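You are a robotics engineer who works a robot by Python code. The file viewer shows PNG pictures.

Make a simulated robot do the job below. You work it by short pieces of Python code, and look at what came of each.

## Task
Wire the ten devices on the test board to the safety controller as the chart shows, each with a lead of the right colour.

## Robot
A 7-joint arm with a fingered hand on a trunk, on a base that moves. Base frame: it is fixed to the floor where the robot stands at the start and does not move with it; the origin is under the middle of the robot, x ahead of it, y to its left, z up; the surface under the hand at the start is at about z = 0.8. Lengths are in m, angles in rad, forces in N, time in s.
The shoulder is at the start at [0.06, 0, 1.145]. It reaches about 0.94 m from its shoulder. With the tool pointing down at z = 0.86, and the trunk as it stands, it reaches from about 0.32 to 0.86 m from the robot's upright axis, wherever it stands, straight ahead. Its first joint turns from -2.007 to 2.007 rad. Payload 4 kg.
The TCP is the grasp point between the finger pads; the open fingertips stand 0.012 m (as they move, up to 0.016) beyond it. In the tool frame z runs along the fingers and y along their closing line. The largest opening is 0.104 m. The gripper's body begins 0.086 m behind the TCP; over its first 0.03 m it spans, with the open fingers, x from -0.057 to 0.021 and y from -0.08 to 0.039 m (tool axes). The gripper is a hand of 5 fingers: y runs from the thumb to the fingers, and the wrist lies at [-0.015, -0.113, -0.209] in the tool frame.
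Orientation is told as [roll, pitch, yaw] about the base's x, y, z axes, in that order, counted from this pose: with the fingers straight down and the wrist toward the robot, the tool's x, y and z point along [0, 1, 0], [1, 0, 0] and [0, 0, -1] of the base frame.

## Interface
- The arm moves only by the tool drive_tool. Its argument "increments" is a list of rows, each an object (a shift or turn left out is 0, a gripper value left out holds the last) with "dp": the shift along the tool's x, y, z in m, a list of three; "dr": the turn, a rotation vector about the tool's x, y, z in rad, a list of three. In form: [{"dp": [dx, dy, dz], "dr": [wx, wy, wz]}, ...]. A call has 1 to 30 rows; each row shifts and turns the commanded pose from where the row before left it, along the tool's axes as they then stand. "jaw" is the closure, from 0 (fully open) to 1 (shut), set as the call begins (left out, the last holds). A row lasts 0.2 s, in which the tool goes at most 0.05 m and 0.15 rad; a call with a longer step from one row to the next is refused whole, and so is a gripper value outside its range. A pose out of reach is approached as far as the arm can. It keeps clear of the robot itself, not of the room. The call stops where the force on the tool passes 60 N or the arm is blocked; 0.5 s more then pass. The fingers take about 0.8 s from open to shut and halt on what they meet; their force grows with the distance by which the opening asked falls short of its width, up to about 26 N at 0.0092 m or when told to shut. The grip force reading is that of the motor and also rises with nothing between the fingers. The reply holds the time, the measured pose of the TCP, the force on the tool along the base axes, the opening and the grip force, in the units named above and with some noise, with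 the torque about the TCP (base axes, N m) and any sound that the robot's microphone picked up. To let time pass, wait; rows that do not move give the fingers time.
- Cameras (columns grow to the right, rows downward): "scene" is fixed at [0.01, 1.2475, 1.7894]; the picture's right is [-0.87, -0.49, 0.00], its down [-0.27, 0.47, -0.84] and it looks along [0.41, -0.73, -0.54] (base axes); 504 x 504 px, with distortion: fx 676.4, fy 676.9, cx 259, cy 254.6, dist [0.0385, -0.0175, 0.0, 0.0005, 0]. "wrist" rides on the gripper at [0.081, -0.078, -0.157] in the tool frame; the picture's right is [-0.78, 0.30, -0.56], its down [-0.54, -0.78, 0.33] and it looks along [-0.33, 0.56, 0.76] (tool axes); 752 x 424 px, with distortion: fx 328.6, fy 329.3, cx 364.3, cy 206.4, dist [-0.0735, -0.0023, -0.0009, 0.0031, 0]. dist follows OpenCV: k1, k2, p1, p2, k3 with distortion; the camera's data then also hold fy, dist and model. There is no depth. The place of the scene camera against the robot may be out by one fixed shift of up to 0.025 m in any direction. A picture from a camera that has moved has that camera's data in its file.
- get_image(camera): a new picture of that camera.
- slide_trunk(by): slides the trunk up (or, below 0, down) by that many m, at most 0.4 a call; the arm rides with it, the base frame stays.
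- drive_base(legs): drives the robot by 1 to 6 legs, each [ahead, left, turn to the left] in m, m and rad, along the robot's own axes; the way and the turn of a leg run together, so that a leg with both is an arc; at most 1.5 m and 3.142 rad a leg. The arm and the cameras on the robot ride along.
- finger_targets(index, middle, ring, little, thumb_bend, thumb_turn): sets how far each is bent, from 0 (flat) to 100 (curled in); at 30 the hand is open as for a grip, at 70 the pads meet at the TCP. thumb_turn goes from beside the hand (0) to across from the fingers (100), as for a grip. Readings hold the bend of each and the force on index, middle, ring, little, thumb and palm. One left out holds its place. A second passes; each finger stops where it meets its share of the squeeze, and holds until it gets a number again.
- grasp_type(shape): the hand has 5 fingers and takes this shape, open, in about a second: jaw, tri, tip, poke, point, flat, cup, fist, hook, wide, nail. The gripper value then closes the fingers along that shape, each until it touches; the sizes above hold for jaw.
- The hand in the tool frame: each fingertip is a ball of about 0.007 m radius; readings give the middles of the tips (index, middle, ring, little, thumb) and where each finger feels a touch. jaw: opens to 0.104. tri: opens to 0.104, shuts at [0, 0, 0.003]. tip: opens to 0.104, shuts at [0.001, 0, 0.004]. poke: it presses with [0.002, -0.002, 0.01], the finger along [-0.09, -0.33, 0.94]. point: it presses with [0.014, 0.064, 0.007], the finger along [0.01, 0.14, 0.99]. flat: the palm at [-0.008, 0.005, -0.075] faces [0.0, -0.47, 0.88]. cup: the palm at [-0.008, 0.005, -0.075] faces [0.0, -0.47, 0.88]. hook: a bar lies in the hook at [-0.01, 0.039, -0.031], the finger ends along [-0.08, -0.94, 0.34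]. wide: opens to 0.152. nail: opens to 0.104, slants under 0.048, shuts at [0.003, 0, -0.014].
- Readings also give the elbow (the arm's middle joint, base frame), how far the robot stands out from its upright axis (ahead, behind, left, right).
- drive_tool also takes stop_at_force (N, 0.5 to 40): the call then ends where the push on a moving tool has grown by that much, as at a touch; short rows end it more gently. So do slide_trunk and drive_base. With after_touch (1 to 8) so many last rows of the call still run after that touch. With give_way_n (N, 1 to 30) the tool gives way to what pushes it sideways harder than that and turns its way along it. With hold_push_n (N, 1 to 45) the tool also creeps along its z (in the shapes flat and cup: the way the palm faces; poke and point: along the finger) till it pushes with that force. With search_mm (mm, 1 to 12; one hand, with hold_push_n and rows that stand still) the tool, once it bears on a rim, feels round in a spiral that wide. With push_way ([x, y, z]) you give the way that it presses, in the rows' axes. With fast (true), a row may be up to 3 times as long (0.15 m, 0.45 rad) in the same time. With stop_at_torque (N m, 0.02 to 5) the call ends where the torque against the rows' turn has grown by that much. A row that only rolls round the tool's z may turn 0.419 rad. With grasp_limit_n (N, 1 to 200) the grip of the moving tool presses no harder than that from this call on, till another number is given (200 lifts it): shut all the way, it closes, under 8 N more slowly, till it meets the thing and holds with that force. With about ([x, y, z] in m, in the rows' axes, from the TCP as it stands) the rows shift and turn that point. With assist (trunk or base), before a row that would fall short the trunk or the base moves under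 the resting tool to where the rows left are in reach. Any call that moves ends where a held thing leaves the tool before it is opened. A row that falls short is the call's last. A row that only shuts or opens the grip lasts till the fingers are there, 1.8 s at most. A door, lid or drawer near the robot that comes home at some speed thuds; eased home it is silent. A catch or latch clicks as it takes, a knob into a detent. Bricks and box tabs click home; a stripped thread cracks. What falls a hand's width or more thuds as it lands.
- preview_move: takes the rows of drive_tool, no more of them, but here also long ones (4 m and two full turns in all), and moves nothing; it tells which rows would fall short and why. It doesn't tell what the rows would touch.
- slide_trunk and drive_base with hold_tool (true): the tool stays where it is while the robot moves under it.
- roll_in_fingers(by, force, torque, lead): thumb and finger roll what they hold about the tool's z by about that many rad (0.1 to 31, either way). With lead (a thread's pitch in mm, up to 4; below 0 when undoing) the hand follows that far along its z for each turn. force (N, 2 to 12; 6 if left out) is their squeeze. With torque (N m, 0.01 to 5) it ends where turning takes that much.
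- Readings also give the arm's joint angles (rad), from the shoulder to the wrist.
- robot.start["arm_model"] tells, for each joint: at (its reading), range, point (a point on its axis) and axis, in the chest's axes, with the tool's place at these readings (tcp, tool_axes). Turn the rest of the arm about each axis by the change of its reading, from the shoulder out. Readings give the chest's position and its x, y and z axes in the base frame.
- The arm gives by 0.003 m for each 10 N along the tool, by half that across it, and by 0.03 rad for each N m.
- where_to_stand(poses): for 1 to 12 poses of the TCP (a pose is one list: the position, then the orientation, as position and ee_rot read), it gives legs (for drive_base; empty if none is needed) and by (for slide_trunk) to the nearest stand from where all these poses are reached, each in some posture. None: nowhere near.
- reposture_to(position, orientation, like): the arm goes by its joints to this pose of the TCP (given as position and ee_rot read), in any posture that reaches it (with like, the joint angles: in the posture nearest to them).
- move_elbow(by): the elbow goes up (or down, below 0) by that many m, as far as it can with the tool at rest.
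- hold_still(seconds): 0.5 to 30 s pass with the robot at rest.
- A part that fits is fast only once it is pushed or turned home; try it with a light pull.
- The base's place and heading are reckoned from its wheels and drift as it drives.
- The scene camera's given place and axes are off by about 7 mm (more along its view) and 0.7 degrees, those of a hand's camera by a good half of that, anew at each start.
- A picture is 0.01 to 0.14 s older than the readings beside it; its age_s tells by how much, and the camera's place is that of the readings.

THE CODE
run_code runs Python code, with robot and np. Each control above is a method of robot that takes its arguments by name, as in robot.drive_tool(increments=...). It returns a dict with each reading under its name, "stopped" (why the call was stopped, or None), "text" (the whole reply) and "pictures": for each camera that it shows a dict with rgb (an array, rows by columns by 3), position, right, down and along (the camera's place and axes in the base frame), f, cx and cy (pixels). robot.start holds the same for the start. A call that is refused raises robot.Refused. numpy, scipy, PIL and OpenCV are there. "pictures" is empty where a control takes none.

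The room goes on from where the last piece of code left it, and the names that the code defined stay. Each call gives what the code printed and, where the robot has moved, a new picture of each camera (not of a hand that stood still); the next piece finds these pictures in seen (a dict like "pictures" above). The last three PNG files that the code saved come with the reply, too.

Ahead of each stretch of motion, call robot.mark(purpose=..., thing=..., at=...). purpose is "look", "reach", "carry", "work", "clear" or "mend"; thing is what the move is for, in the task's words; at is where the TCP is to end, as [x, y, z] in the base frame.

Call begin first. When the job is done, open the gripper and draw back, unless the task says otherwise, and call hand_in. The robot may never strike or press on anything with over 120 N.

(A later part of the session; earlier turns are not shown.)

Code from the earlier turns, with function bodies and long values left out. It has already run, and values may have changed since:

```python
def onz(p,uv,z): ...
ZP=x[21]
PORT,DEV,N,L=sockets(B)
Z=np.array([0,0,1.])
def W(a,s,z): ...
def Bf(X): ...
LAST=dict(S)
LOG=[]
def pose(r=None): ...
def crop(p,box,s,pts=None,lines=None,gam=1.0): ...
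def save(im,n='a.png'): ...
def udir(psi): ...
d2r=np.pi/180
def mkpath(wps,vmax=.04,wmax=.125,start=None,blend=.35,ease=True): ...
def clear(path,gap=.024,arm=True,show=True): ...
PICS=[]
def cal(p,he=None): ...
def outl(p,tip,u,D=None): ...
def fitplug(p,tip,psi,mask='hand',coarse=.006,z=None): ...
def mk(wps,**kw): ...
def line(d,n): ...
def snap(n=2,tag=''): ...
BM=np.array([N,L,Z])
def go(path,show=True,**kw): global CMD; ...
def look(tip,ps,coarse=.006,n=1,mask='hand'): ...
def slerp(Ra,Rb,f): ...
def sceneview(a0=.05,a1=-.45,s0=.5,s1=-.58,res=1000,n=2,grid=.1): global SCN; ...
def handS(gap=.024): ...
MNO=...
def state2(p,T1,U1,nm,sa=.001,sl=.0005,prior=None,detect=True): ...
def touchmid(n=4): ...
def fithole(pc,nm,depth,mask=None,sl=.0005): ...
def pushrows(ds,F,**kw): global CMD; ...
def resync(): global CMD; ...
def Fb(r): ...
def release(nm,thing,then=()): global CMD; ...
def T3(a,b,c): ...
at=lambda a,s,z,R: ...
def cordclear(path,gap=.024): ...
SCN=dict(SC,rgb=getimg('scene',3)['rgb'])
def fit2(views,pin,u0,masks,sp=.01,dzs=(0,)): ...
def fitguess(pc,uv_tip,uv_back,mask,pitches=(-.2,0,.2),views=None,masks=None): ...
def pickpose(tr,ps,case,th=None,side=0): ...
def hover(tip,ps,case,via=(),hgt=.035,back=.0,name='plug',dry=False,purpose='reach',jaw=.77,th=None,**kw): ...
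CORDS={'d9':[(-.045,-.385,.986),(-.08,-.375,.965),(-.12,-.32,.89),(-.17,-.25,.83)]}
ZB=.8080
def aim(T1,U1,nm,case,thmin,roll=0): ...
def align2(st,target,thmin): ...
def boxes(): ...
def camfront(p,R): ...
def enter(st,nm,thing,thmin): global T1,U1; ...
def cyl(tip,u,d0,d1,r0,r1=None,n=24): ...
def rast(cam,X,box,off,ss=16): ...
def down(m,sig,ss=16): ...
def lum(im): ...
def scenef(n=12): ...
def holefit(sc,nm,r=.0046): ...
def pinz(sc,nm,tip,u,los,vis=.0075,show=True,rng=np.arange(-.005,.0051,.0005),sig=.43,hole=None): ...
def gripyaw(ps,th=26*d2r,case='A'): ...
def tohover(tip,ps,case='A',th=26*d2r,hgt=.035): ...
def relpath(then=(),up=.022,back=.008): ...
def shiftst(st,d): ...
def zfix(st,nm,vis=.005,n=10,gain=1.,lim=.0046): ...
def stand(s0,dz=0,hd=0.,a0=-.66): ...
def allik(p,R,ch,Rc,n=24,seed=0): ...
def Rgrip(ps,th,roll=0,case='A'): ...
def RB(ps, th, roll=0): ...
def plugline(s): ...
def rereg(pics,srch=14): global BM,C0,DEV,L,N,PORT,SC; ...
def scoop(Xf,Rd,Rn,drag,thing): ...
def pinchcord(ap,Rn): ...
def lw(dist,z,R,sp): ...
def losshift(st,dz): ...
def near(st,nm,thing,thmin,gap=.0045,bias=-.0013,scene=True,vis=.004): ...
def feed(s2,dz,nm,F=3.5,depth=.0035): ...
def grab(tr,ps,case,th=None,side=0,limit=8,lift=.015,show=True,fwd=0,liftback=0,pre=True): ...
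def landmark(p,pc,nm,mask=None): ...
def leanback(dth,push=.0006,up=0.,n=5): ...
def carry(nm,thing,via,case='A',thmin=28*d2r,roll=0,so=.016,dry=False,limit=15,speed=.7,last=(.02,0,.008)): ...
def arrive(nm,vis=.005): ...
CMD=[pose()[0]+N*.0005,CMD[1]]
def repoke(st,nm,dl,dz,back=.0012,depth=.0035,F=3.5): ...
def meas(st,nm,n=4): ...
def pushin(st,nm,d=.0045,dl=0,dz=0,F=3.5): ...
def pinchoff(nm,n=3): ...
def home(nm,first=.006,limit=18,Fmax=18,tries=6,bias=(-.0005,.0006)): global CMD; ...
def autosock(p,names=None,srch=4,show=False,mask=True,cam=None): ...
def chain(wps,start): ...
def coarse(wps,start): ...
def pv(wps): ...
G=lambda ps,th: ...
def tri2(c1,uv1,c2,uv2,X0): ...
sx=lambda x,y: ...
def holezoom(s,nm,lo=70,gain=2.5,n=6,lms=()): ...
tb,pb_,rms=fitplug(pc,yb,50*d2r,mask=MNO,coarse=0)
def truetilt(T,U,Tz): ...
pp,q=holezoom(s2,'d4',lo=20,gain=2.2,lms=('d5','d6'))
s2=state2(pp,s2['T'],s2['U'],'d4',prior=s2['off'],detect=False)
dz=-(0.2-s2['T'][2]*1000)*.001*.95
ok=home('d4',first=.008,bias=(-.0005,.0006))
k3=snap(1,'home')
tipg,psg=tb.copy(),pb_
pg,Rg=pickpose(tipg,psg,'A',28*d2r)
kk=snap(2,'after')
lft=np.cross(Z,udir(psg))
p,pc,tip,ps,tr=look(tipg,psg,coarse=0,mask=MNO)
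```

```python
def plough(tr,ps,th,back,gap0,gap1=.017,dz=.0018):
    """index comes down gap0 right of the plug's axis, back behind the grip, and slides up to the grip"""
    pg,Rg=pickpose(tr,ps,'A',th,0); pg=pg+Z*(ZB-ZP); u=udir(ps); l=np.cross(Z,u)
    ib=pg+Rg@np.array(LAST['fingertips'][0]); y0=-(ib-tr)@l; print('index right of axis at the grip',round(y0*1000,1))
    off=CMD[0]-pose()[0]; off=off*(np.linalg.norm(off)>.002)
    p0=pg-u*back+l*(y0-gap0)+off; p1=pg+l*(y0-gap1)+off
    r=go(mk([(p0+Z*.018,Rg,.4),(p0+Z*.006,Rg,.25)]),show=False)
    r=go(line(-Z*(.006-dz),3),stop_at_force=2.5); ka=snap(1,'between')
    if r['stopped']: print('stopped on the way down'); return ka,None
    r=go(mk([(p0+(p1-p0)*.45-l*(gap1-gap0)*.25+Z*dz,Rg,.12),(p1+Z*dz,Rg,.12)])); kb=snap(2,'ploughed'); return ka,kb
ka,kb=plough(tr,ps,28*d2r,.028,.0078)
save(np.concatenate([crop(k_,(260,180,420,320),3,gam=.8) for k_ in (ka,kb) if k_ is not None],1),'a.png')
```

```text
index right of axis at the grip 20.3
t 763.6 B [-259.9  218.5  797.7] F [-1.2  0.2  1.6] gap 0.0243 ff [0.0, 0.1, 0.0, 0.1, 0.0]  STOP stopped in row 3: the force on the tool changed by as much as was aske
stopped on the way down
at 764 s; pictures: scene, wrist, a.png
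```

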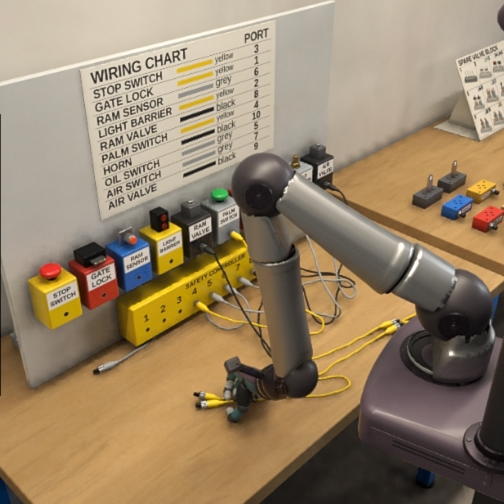

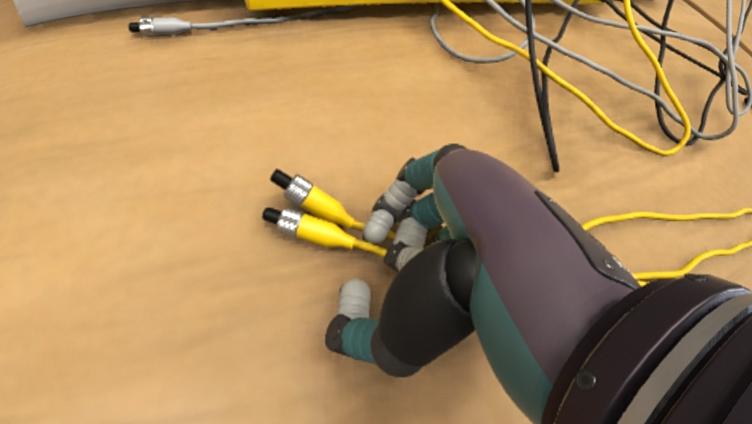

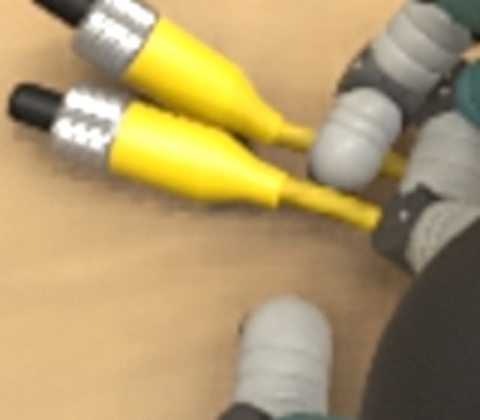

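```python
resync(); p=snap(2,'between'); pc=cal(p); tip,ps,rms=fitplug(pc,tr,ps,mask=MNO,coarse=0); tr=tip; print(Bf(tr),ps/d2r,rms)
pg,Rg=pickpose(tr,ps,'A',28*d2r,0); pg=pg+Z*(ZB-ZP); u=udir(ps); l=np.cross(Z,u)
p1=pg+l*.0025; p1[2]=CMD[0][2]+.0003; p0=CMD[0].copy(); print(BM@(p1-p0))
pm=p0+(p1-p0)*.4-l*.003
r=go(mk([(pm,CMD[1],.11),(p1,Rg,.11)]),stop_at_force=4); kb=snap(2,'ploughed')
save(crop(kb,(260,170,430,320),5,gam=.8),'a.png')
```

```text
[-0.2182  0.261   0.8076] 55.15313216415658 12.745580191904583
[0.0227 0.0179 0.0003]
t 767.4 B [-236.8  236.9  797.1] F [ 0.2 -0.6  1.1] gap 0.0243 ff [0.0, 0.0, 0.1, 0.0, 0.1]
at 767 s; pictures: scene, wrist, a.png
```

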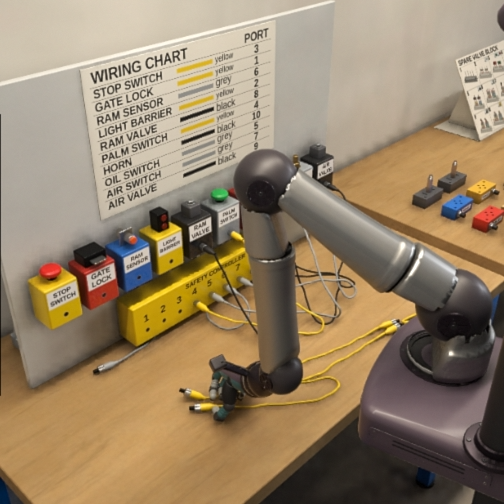

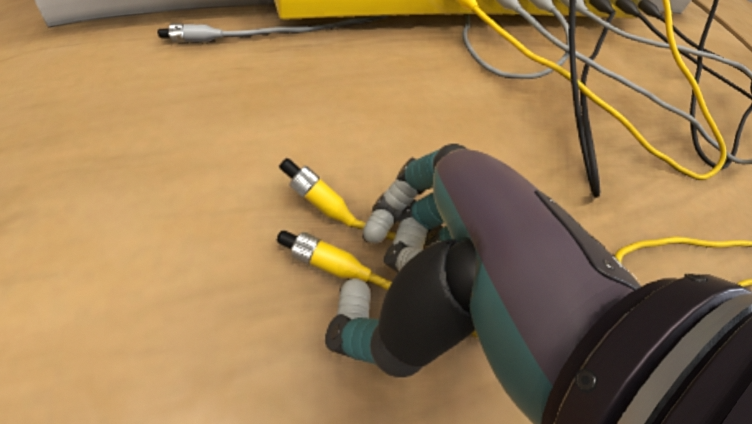

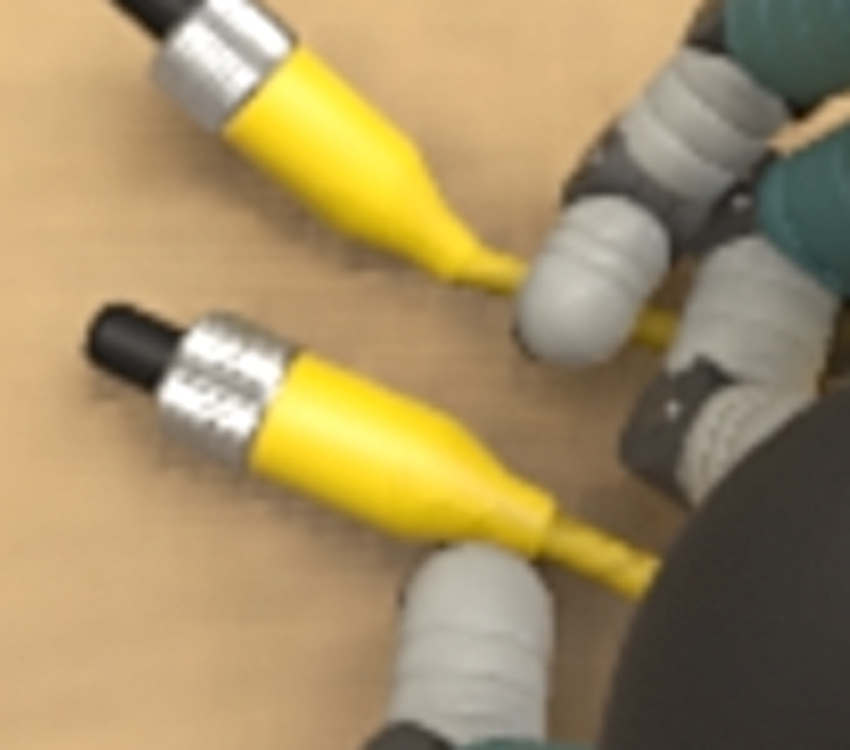

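```python
resync(); pc=cal(kb)
t0=onz(pc,[278.5,235.5],ZP); tip,ps,rms=fitplug(pc,t0,50*d2r,mask=MNO,coarse=.003); tr=tip; print(Bf(tr),ps/d2r,rms)
t1=onz(pc,[282,162],ZP); ta,pa_,rms=fitplug(pc,t1,30*d2r,mask=MNO,coarse=.003); print(Bf(ta),pa_/d2r,rms)
def plugclear(pg,Rg,ta,pa_,gap=.024,idx=range(0,26)):
    H=handS(gap); X=H[:,:3]@Rg.T+pg; rad=lambda l:.0035 if l<.0108 else (.007 if l<.038 else max(.002,.0065-(l-.038)*.22))
    return {i:round(min(np.linalg.norm(X[i]-(ta-udir(pa_)*l))-H[i,3]-rad(l) for l in np.arange(0,.07,.002))*1000,1) for i in idx}
for side in (.002,.004):
    pg,Rg=pickpose(tr,ps,'A',28*d2r,side); pg[2]=.7945
    print(side,BM@(pg-CMD[0]),{k:v for k,v in plugclear(pg,Rg,ta,pa_).items() if v<8})
save(crop(pc,(260,140,430,320),4,None,outl(pc,tip,udir(ps))+outl(pc,ta,udir(pa_)),.8),'a.png')
```

```text
[-0.2132  0.2734  0.8076] 50.26548487112038 11.509805417867392
[-0.1673  0.2587  0.8076] 30.997265640998183 12.509588436005345
0.002 [ 0.0029  0.0133 -0.0026] {7: np.float64(-1.1), 8: np.float64(-2.3), 15: np.float64(5.2), 16: np.float64(6.9), 17: np.float64(6.9)}
0.004 [ 0.0014  0.0146 -0.0026] {7: np.float64(0.8), 8: np.float64(-2.7), 9: np.float64(7.1), 15: np.float64(6.2), 16: np.float64(6.3), 17: np.float64(6.3)}
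at 767 s; pictures: a.png
```

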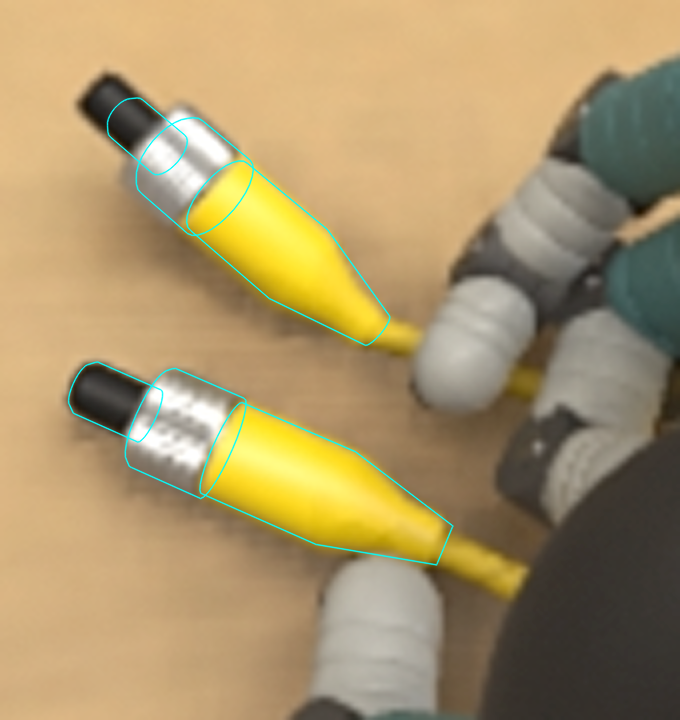

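```python
D=[(l_['finger_gap'],*l_['fingertips'][0],*l_['fingertips'][4]) for l_ in LOG if l_.get('shape')=='nail']
D=np.array(D); 
for g0,g1 in ((.019,.022),(.023,.027),(.027,.033),(.033,.04),(.04,.05),(.05,.11)):
    m_=(D[:,0]>=g0)&(D[:,0]<g1)
    if m_.any(): print(g0,m_.sum(),(D[m_].mean(0)*1000).round(1))
```

```text
0.019 17 [ 20.7   3.2  17.6 -13.9   2.3 -17.8 -15.1]
0.023 58 [ 24.6   2.3  19.6 -13.6   2.2 -20.  -15.1]
0.027 4 [ 28.6   2.1  21.6 -13.3   1.8 -22.  -14.7]
0.05 11 [ 92.6   0.1  54.    2.3  -0.2 -55.9   1.5]
at 767 s; pictures: none, as the robot has not moved
```

```python
u=udir(ps); l=np.cross(Z,u)
r=go(line(-l*.0075+Z*.0004,4),jaw=.65,stop_at_force=5)
pg,Rg=pickpose(tr,ps,'A',28*d2r,.002); pg[2]=.7945
r=go(mk([(CMD[0]+Z*.006,CMD[1],.3)]),show=False)
r=go(mk([(pg+Z*.009,Rg,.25)]),jaw=.78)
kb=snap(2,'over'); pc=cal(kb); tip,ps,rms=fitplug(pc,tr,ps,mask=MNO,coarse=.003); tr=tip; print(Bf(tr),ps/d2r,rms)
save(crop(pc,(260,120,430,320),4,None,outl(pc,tip,udir(ps)),.8),'a.png')
```

```text
t 768.8 B [-231.8  231.7  797.3] F [ 0.8 -0.6  0.5] gap 0.0396 ff [0.2, 0.1, 0.0, 0.0, 0.0]  
t 771.3 B [-233.5  250.5  804. ] F [-0.1 -0.   0.1] gap 0.0234 ff [0.0, 0.1, 0.0, 0.0, 0.0]  
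[-0.2129  0.2767  0.8076] 50.42654117685749 10.341379099911858
at 771 s; pictures: scene, wrist, a.png
```

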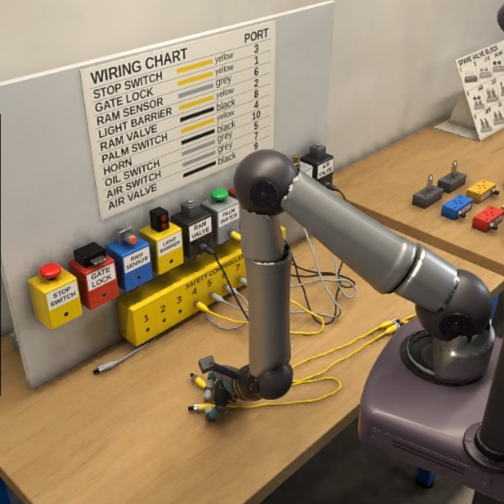

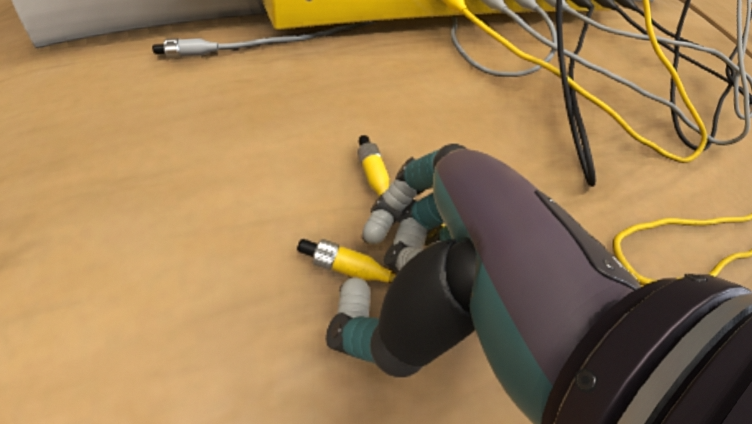

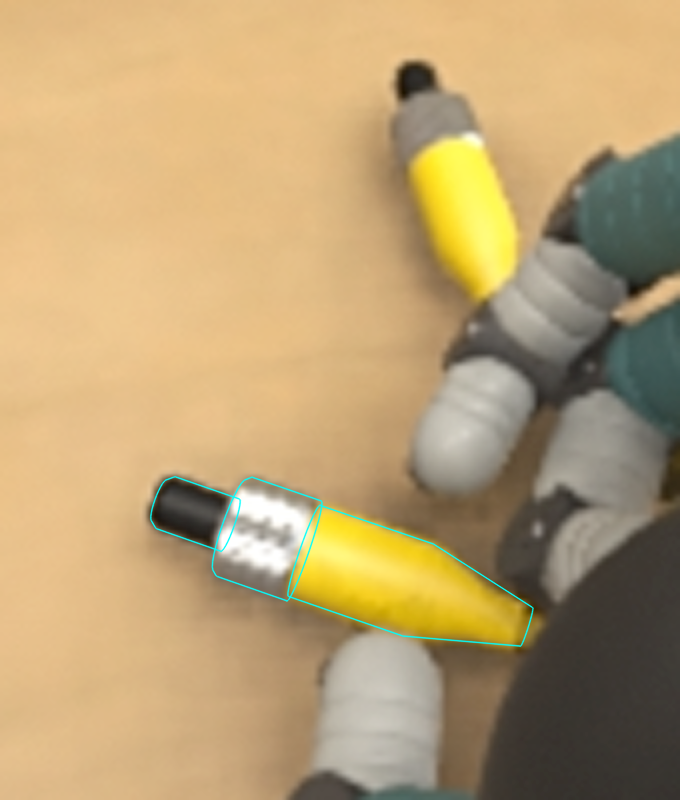

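```python
resync()
T1,U1=grab(tr,ps,'A',th=28*d2r,side=.001)
if T1 is not None:
    via=[(-.225,.245,.87,.25),(-.16,.20,.915,.75),(-.10,.15,.885,1.)]
    path=carry('p3','yellow lead plug to port 3',via=via,thmin=28.5*d2r,roll=0,last=(.018,.008,.012),dry=True); print(T1*1000)
```

```text
t 773.1 B [-232.5  250.7  794.5] F [ 0.9 -0.9  2.7] gap 0.0234 ff [0.0, 0.2, 0.0, 0.0, 1.4]  touch [(1, [-10.2, 0.5, -24.0]), (4, [-2.0, -22.2, -7.8])] 
   before [-0.5  0.8  3.5] ball heights [808.6 808.4] err [ 0.1 -2.1  0.4]
t 774.8 B [-232.9  250.4  794. ] F [-0.   0.3  1.6] gap 0.0091 ff [6.1, 0.1, 0.1, 0.1, 5.2]  touch [(0, [3.9, 8.6, -13.0]), (4, [3.1, -8.1, -15.1])] 
      tips [  4.5   9.9 -13.9   3.3 -14.4 -15.1]
t 775.9 B [-231.   251.2  808.8] F [-0.3 -0.4 -0.8] gap 0.0091 ff [5.2, 0.0, 0.1, 0.0, 5.3]  touch [(0, [2.5, 5.4, -13.9]), (4, [3.3, -8.0, -15.3])] 
      tips [  3.3  11.2 -12.4   3.3 -14.4 -15.1]
in hand: pin [  3.5  -1.3 -13.7] yaw -3.3 tilt 25.0 rms 10.3
rows 19 near(d,row,sphere/52): {'ctrl': (0.017, 19, 0), 'dev': (0.0, 19, 50), 'knobs': (0.026, 19, 50), 'table': (0.014, 0, 7), 'p4': (0.002, 19, 9)} ik 0.0 q [-0.01  1.13  0.15  1.42  1.85 -0.97 -0.03]
   cords {'p4': (0.008, 19, 16), 'd4': (0.028, 15, 13)}
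preview: every row is in reach
fingertips at the last pose, as now bent (base frame): [[0.705, 0.281, 0.841], [0.68, 0.303, 0.874], [0.664, 0.312, 0.872], [0.652, 0.317, 0.872], [0.712, 0.305, 0.843]]
[35.1833 -3.331   1.0513]
at 776 s; pictures: scene, wrist, g.png
```

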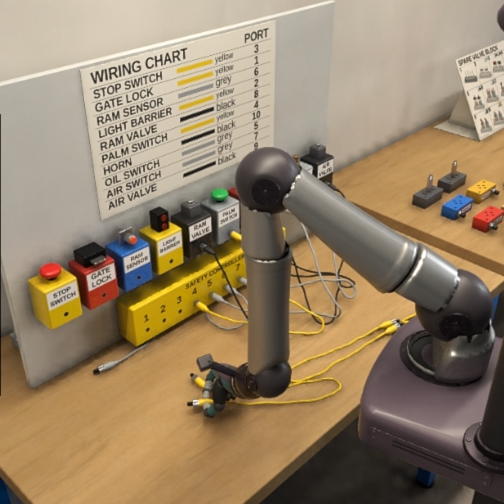

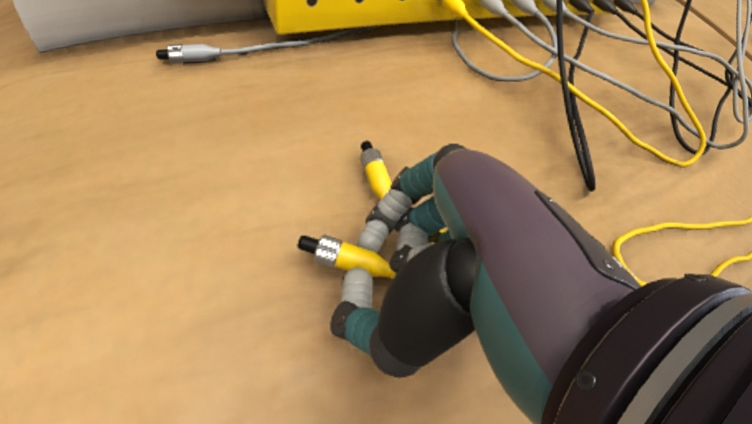

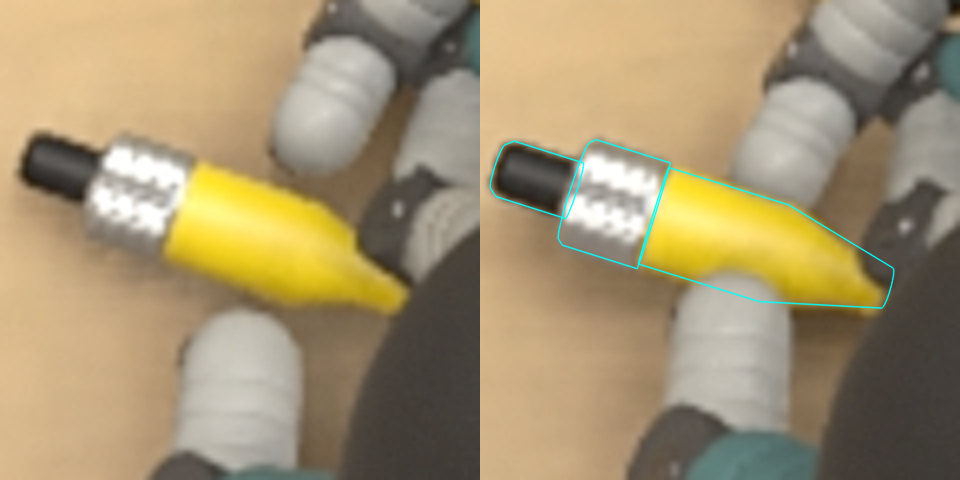

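```python
T1,U1=truetilt(T1,U1,.003); print(T1*1000,U1)
r=carry('p3','yellow lead plug to port 3',via=via,thmin=28.5*d2r,roll=0,last=(.018,.008,.012))
st,s1=arrive('p3'); print(st['T']*1000)
```

```text
[34.6184 -2.4104  3.    ] [ 0.8805 -0.0307  0.4731]
rows 19 near(d,row,sphere/52): {'ctrl': (0.018, 19, 0), 'dev': (0.003, 19, 50), 'knobs': (0.026, 19, 50), 'table': (0.014, 0, 7), 'p4': (0.002, 19, 16)} ik 0.0 q [-0.01  1.12  0.15  1.44  1.83 -0.95 -0.03]
   cords {'p4': (0.008, 19, 16), 'd4': (0.027, 15, 13)}
t 780.1 B [-47.8 112.8 831.1] F [ 0.2 -0.3 -0.1] gap 0.009 ff [6.5, 0.0, 0.1, 0.1, 6.5]  touch [(0, [3.1, 6.1, -14.0]), (4, [3.0, -7.7, -14.7])] 
      tips [  3.3  11.2 -12.4   3.3 -14.4 -15.1]
in hand: pin [  3.8  -1.  -13.8] yaw -5.4 tilt 23.6 rms 13.6 | tip-socket [-15.8   3.    2.6] dir [0.994 0.072 0.083] ['p2', 'p3'] cam off [ 1.1  0.1 -0. ]
scene: shift -5.0 tip-socket [-14.6   0.8  -2.4] rms [1. 1. 1.]
[35.7055 -4.3168  0.1362]
at 780 s; pictures: scene, wrist, a.png
```

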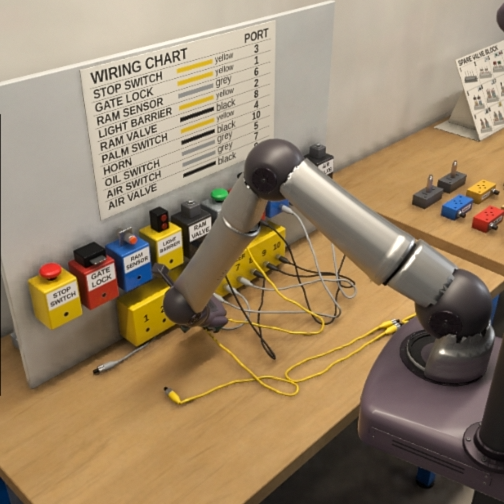

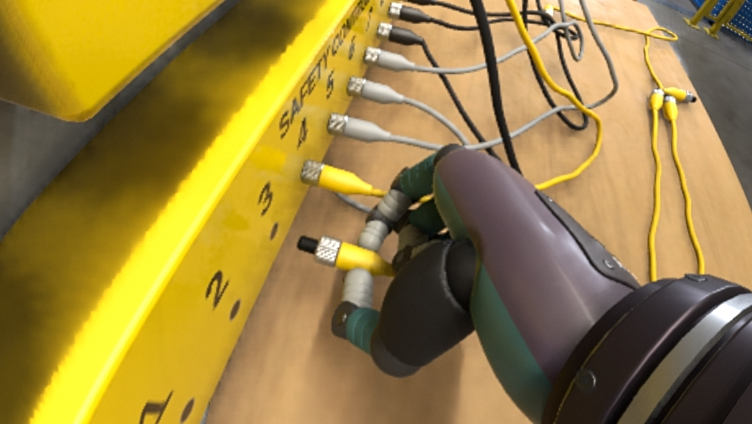

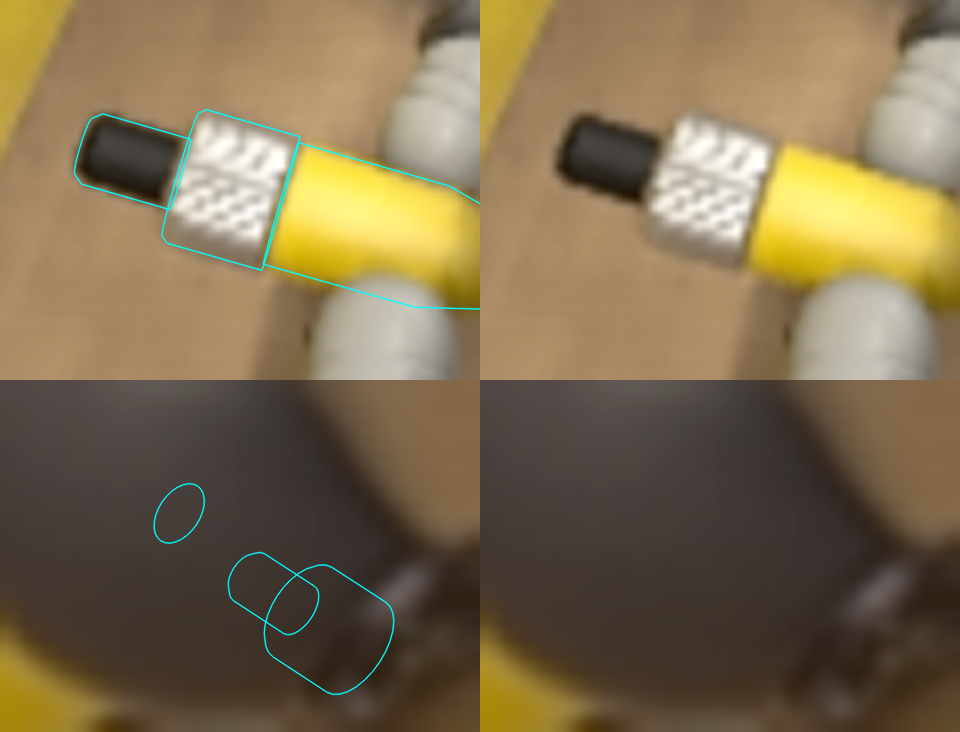

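```python
dzf=lambda s,Tz:-(Tz-s['T'][2]*1000)*.001*.95
s2,s3=near(losshift(st,dzf(st,2.8)),'p3','yellow lead plug into port 3',29*d2r,bias=dzf(st,2.8)); print(s2['T']*1000)
```

```text
camfront at home -7.1 lean 29.0
in hand: pin [  3.7  -0.8 -14.1] yaw -4.1 tilt 28.2 rms 13.6 | tip-socket [-5.9  0.4 -0.8] dir [1.    0.012 0.013] ['p2', 'p3'] cam off [-0.5 -0.5 -0.3]
biased [-5.4 -0.8 -3.3] [ 0.998 -0.021 -0.058]
scene: shift -5.0 tip-socket [-4.3 -3.1 -8.3] rms [1.  1.  1.1]
[34.4279 -3.3213  2.425 ]
at 781 s; pictures: scene, wrist, a.png
```

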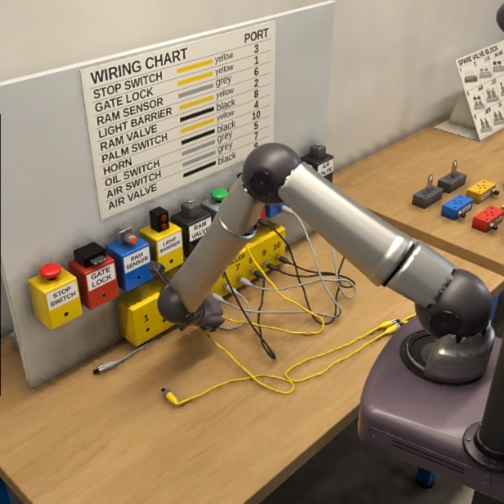

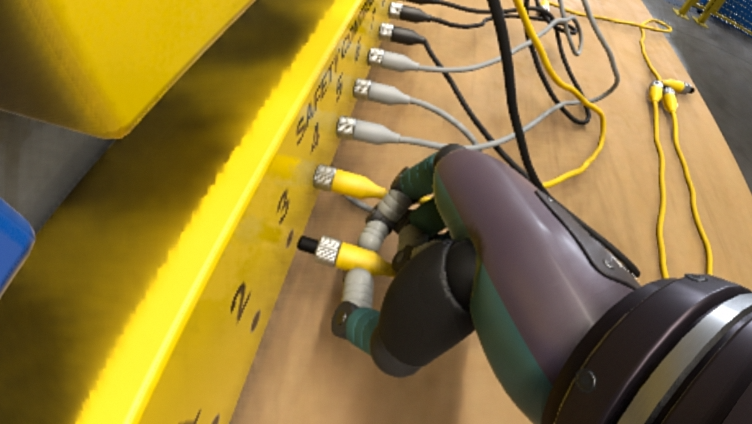

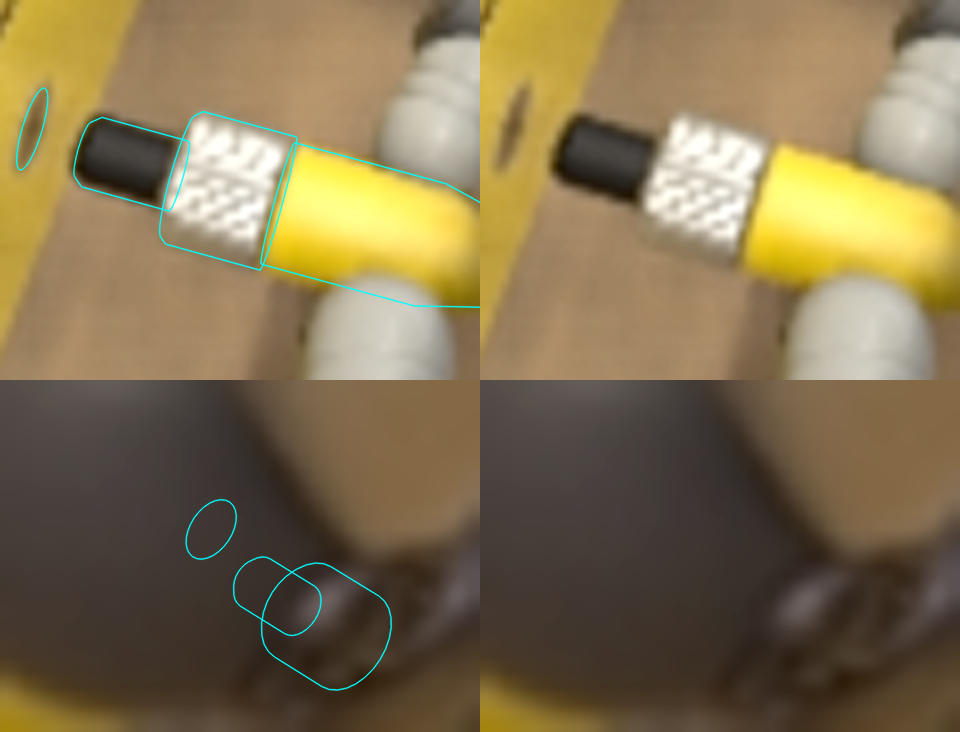

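```python
r,v=feed(s2,dzf(s2,3.0),'p3')
```

```text
tip-socket [-5.8  0.1 -1.3]
t 783.4 B [-29.1 113.8 829.8] F [-4.  -0.6 -1.3] gap 0.0087 ff [8.7, 0.1, 0.0, 0.0, 8.2]  touch [(0, [3.9, 7.2, -13.7]), (4, [4.4, -8.7, -14.3])] 
rigid [ 2.  -0.3 -0.2]
depth 2.2  side -0.3  yaw 17.6 pitch 37.2 rms 11.2
at 783 s; pictures: scene, wrist, a.png
```

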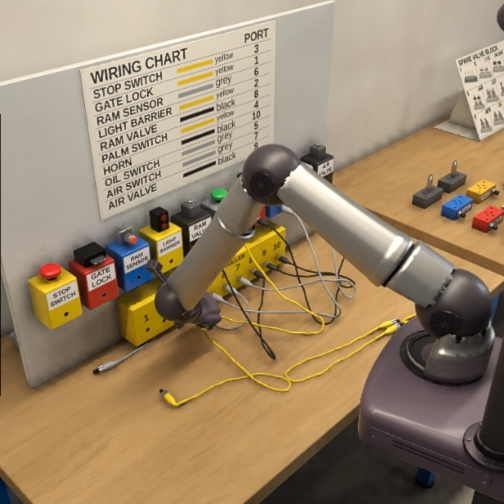

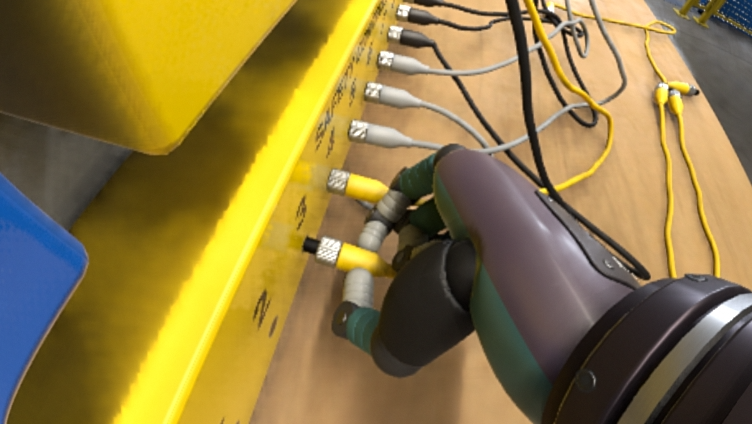

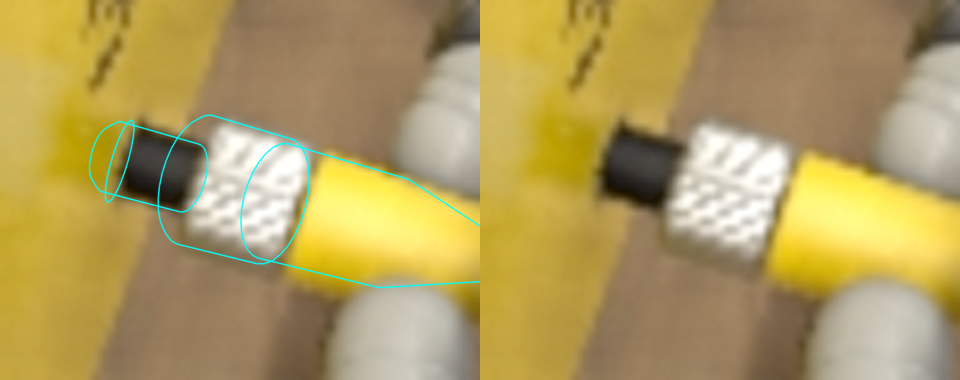

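```python
ok=home('p3',first=.008); print(ok)
k3=snap(1,'home'); save(crop(k3,(280,160,420,300),6,gam=.8),'a.png')
save(sceneview(0.05,-.46,.45,-.55,res=1050,n=4,grid=.1),'top.png')
```

```text
pinch-socket [-33.4   1.9   0.6]
  push t 785.1 pinch [-28.1   1.   -1. ] F [-9.4  0.4 -1. ] ff [17.8, 0.0] 16.7 x 0.0039 0.0018 cam -10.7  
  push t 786.2 pinch [-23.1  -0.    0.8] F [-11.2   2.8  -0.9] ff [17.8, 0.1] 18.4 x 0.0039 0.0016 cam -4.7  SNAP
True
at 786 s; pictures: scene, wrist, a.png, top.png
```

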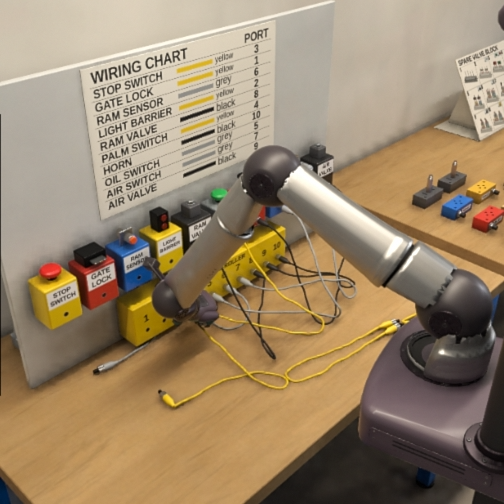

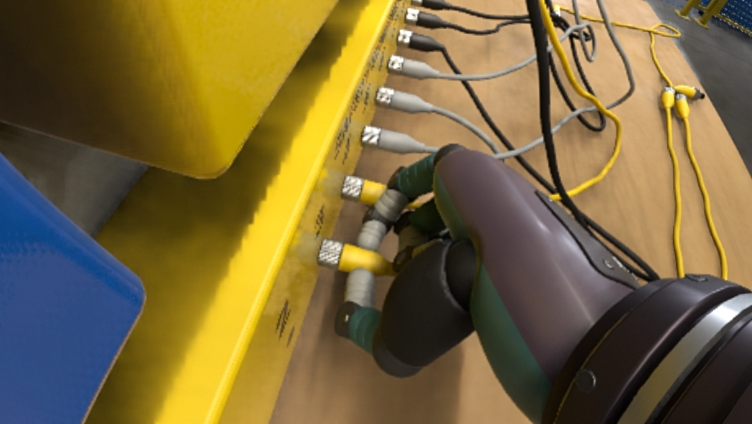

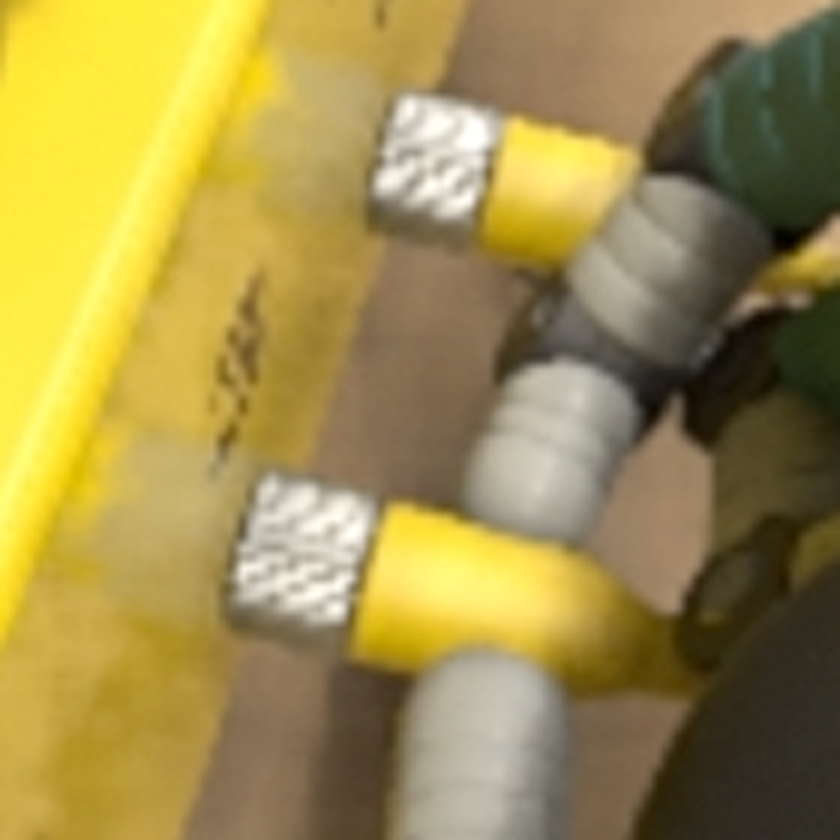

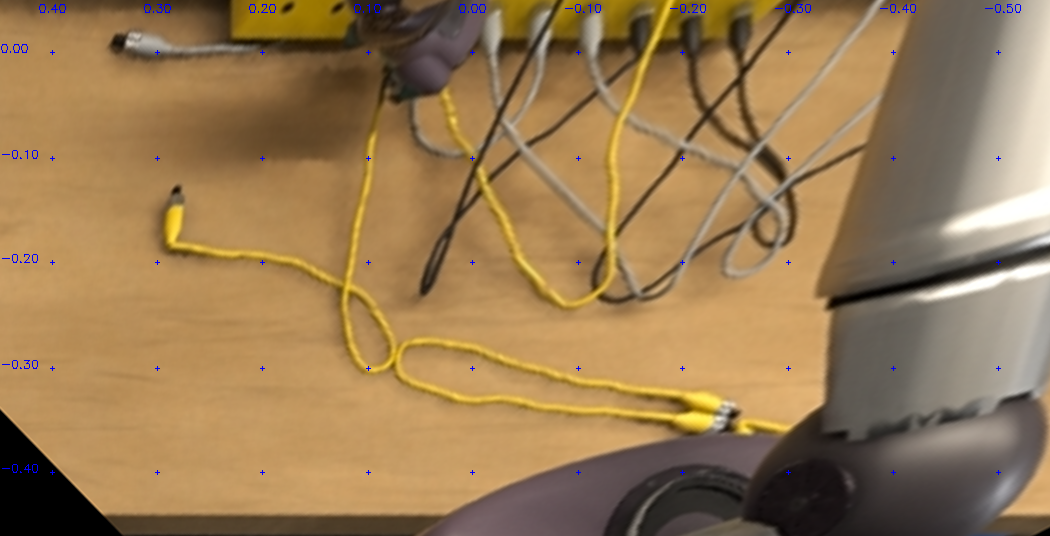

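```python
CORDS['p3']=[(-0.045,0.115,0.845),(-0.12,0.115,0.825),(-0.22,0.12,0.81),(-0.3,0.1,0.805)]
t_a,ps_a,rms=fitplug(SCN,W(-.349,-.25,ZP),-108*d2r,mask=None,coarse=0); print(Bf(t_a),ps_a/d2r,rms)
t_b,ps_b,rms=fitplug(SCN,W(-.361,-.243,ZP),-93*d2r,mask=None,coarse=0); print(Bf(t_b),ps_b/d2r,rms)
kw=[q_ for q_ in PICS if q_['tag']=='chk'][-1]; pcw=cal(kw)
t_a,ps_a,rms=fitplug(pcw,W(-.351,-.248,ZP),-108*d2r,mask=MNO,coarse=.003); print(Bf(t_a),ps_a/d2r,rms)
t_b,ps_b,rms=fitplug(pcw,W(-.362,-.24,ZP),-95*d2r,mask=MNO,coarse=.003); print(Bf(t_b),ps_b/d2r,rms)
tipg,psg=t_a,ps_a
pg,Rg=pickpose(tipg,psg,'A',28*d2r); lft=np.cross(Z,udir(psg))
c_,Rc_=pose()
wps=[(c_+Z*.022-N*.008,Rc_,.4),(W(-.07,.135,.875),Rc_,.6),(W(-.20,.15,.90),G(-12,28),.9),(W(-.32,.03,.91),G(-55,28),1.),(W(-.335,-.13,.88),G(-98,28),1.),(pg+Z*.04-udir(psg)*.018+lft*.014,Rg,.8)]
path=mkpath(wps,start=(c_,Rc_)); clear(path,gap=.042); cordclear(path,gap=.042); pv(wps+[(pg,Rg)])
```

```text
[-0.3601 -0.2388  0.8076] -130.48206477818405 15.070045520751815
[-0.3583 -0.2398  0.8076] -99.84753737168407 13.146566645358323
[-0.351  -0.2478  0.8076] -110.65102042688683 10.876565341465597
[-0.3607 -0.2408  0.8076] -97.4242003576351 11.260383589627283
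rows 25 near(d,row,sphere/52): {'ctrl': (0.016, 0, 0), 'dev': (0.0, 0, 50), 'knobs': (0.022, 2, 50), 'p5': (0.025, 0, 10), 'p4': (-0.006, 0, 8)} ik 0.0 q [ 0.74  1.05  0.09  1.6   2.62 -1.24  0.48]
   cords {'p4': (0.005, 0, 9), 'd4': (0.029, 5, 10), 'p3': (-0.002, 0, 14)}
preview: every row is in reach
fingertips at the last pose, as now bent (base frame): [[0.336, 0.054, 0.808], [0.364, 0.073, 0.842], [0.377, 0.087, 0.84], [0.385, 0.097, 0.839], [0.357, 0.043, 0.807]]
at 786 s; pictures: scene, wrist
```

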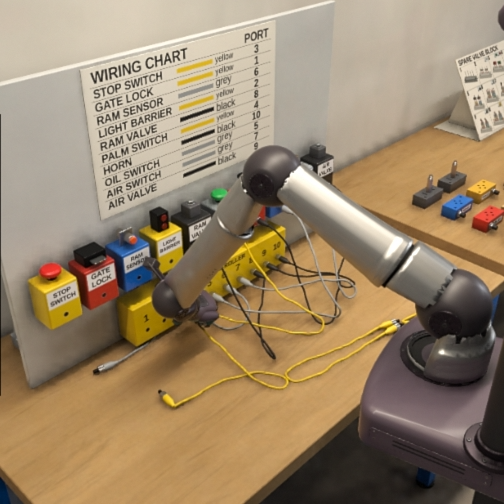

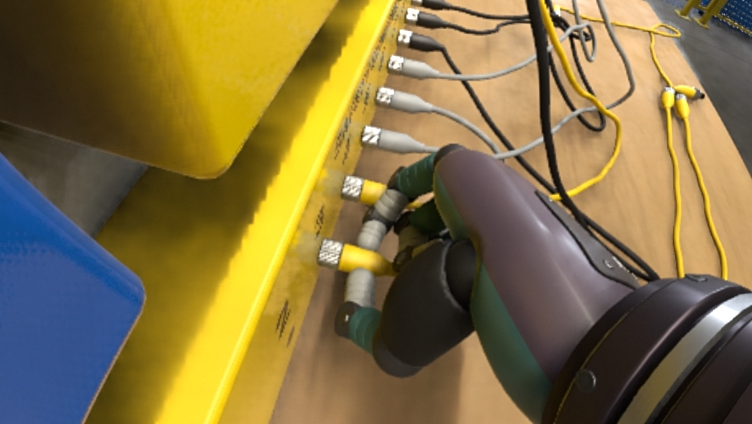

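```python
r=release('p3','yellow lead plug in port 3',then=[(W(-.065,.135,.872),CMD[1],.6)])
via=[(W(-.20,.17,.90),G(-12,28),.9),(W(-.33,.05,.91),G(-55,28),1.),(W(-.335,-.13,.88),G(-98,28),1.)]
hover(tipg+lft*.014,psg,'A',via=via,th=28*d2r,jaw=.62,back=.018,hgt=.04,name='yellow lead plug'); print(LAST['joint angles'])
p,pc,tip,ps,tr=look(tipg,psg,coarse=0,mask=MNO); print(Bf(tr))
t_b,ps_b,rms=fitplug(pc,t_b,ps_b,mask=MNO,coarse=0); print(Bf(t_b),ps_b/d2r,rms)
save(crop(pc,(220,140,460,330),4,None,outl(pc,tip,udir(ps))+outl(pc,t_b,udir(ps_b)),.8),'a.png')
```

```text
unloaded F [-3.2 -2.2  0.1]
t 790.1 B [-65.8 137.5 871.7] F [-0.2  0.8  0.1] gap 0.0257 ff [0.0, 0.0, 0.0, 0.0, 0.1]  
rows 21 near(d,row,sphere/52): {} ik 0.0 q [ 0.73  1.05  0.08  1.6   2.63 -1.24  0.48]
   cords {}
t 795.0 B [-321.9 -208.   831.8] F [0.1 0.2 0.7] gap 0.0385 ff [0.0, 0.0, 0.0, 0.0, 0.1]  
[0.789, 1.052, 0.157, 1.609, 2.562, -1.258, 0.524]
plug [-0.3496 -0.2464  0.8076] -109.8 10.2
[-0.3496 -0.2464  0.8076]
[-0.3606 -0.2395  0.8076] -97.8176455419722 9.302134310292665
at 795 s; pictures: scene, wrist, a.png
```

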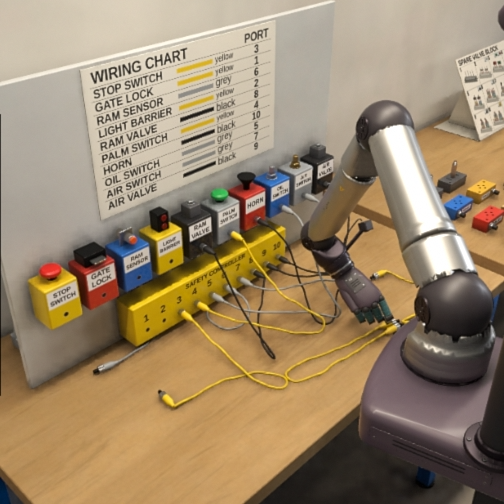

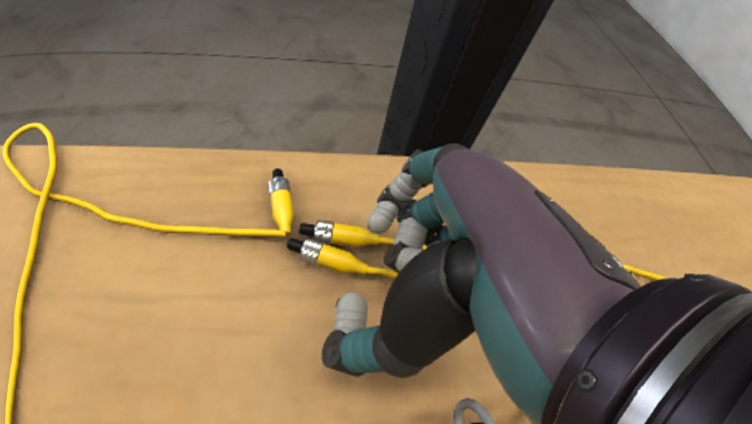

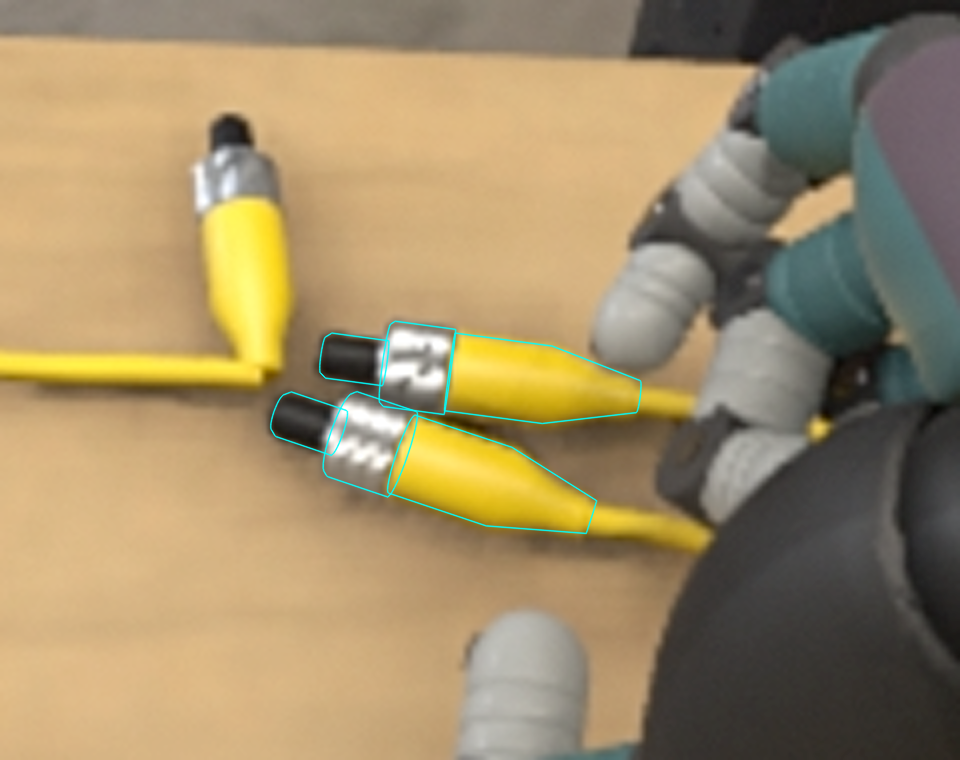

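```python
resync()
pg,Rg=pickpose(tr,ps,'A',28*d2r,0); pg[2]=.7945; u=udir(ps); l=np.cross(Z,u)
tips=np.array(LAST['fingertips']); print(tips[[0,4]]*1000)
ib=pg+Rg@tips[0]; y0=-(ib-tr)@l; dzb=max(0,.8085-min(ib[2],(pg+Rg@tips[4])[2]-.0005)); print(y0,ib[2],dzb)
at=lambda back,lat,up:pg-u*back+l*(y0-lat)+Z*(up+dzb)
r=go(mk([(at(.025,.012,.016),Rg,.4),(at(.025,.012,.006),Rg,.25)]),show=False)
path=line(-Z*.0048,3); c=path[-1]
path+=mkpath([(at(.023,.030,.0012),Rg,.13),(at(.010,.034,.0012),Rg,.13)],start=c)[1:]
robot.mark(purpose='work',thing='push the neighbouring yellow plug aside',at=[float(v) for v in path[-1][0]])
r=go(path,stop_at_force=4); kb=snap(2,'ploughed')
save(crop(kb,(240,130,440,320),4,gam=.8),'a.png')
```

```text
[[  1.3  27.4 -15.1]
 [  1.3 -26.9 -14.9]]
0.028399999999999995 0.8084428216837914 0.0007337678347802967
t 799.7 B [-342.9 -203.8  796.4] F [-1.   0.4  0. ] gap 0.0408 ff [0.0, 0.0, 0.0, 0.0, 0.0]
at 800 s; pictures: scene, wrist, a.png
```

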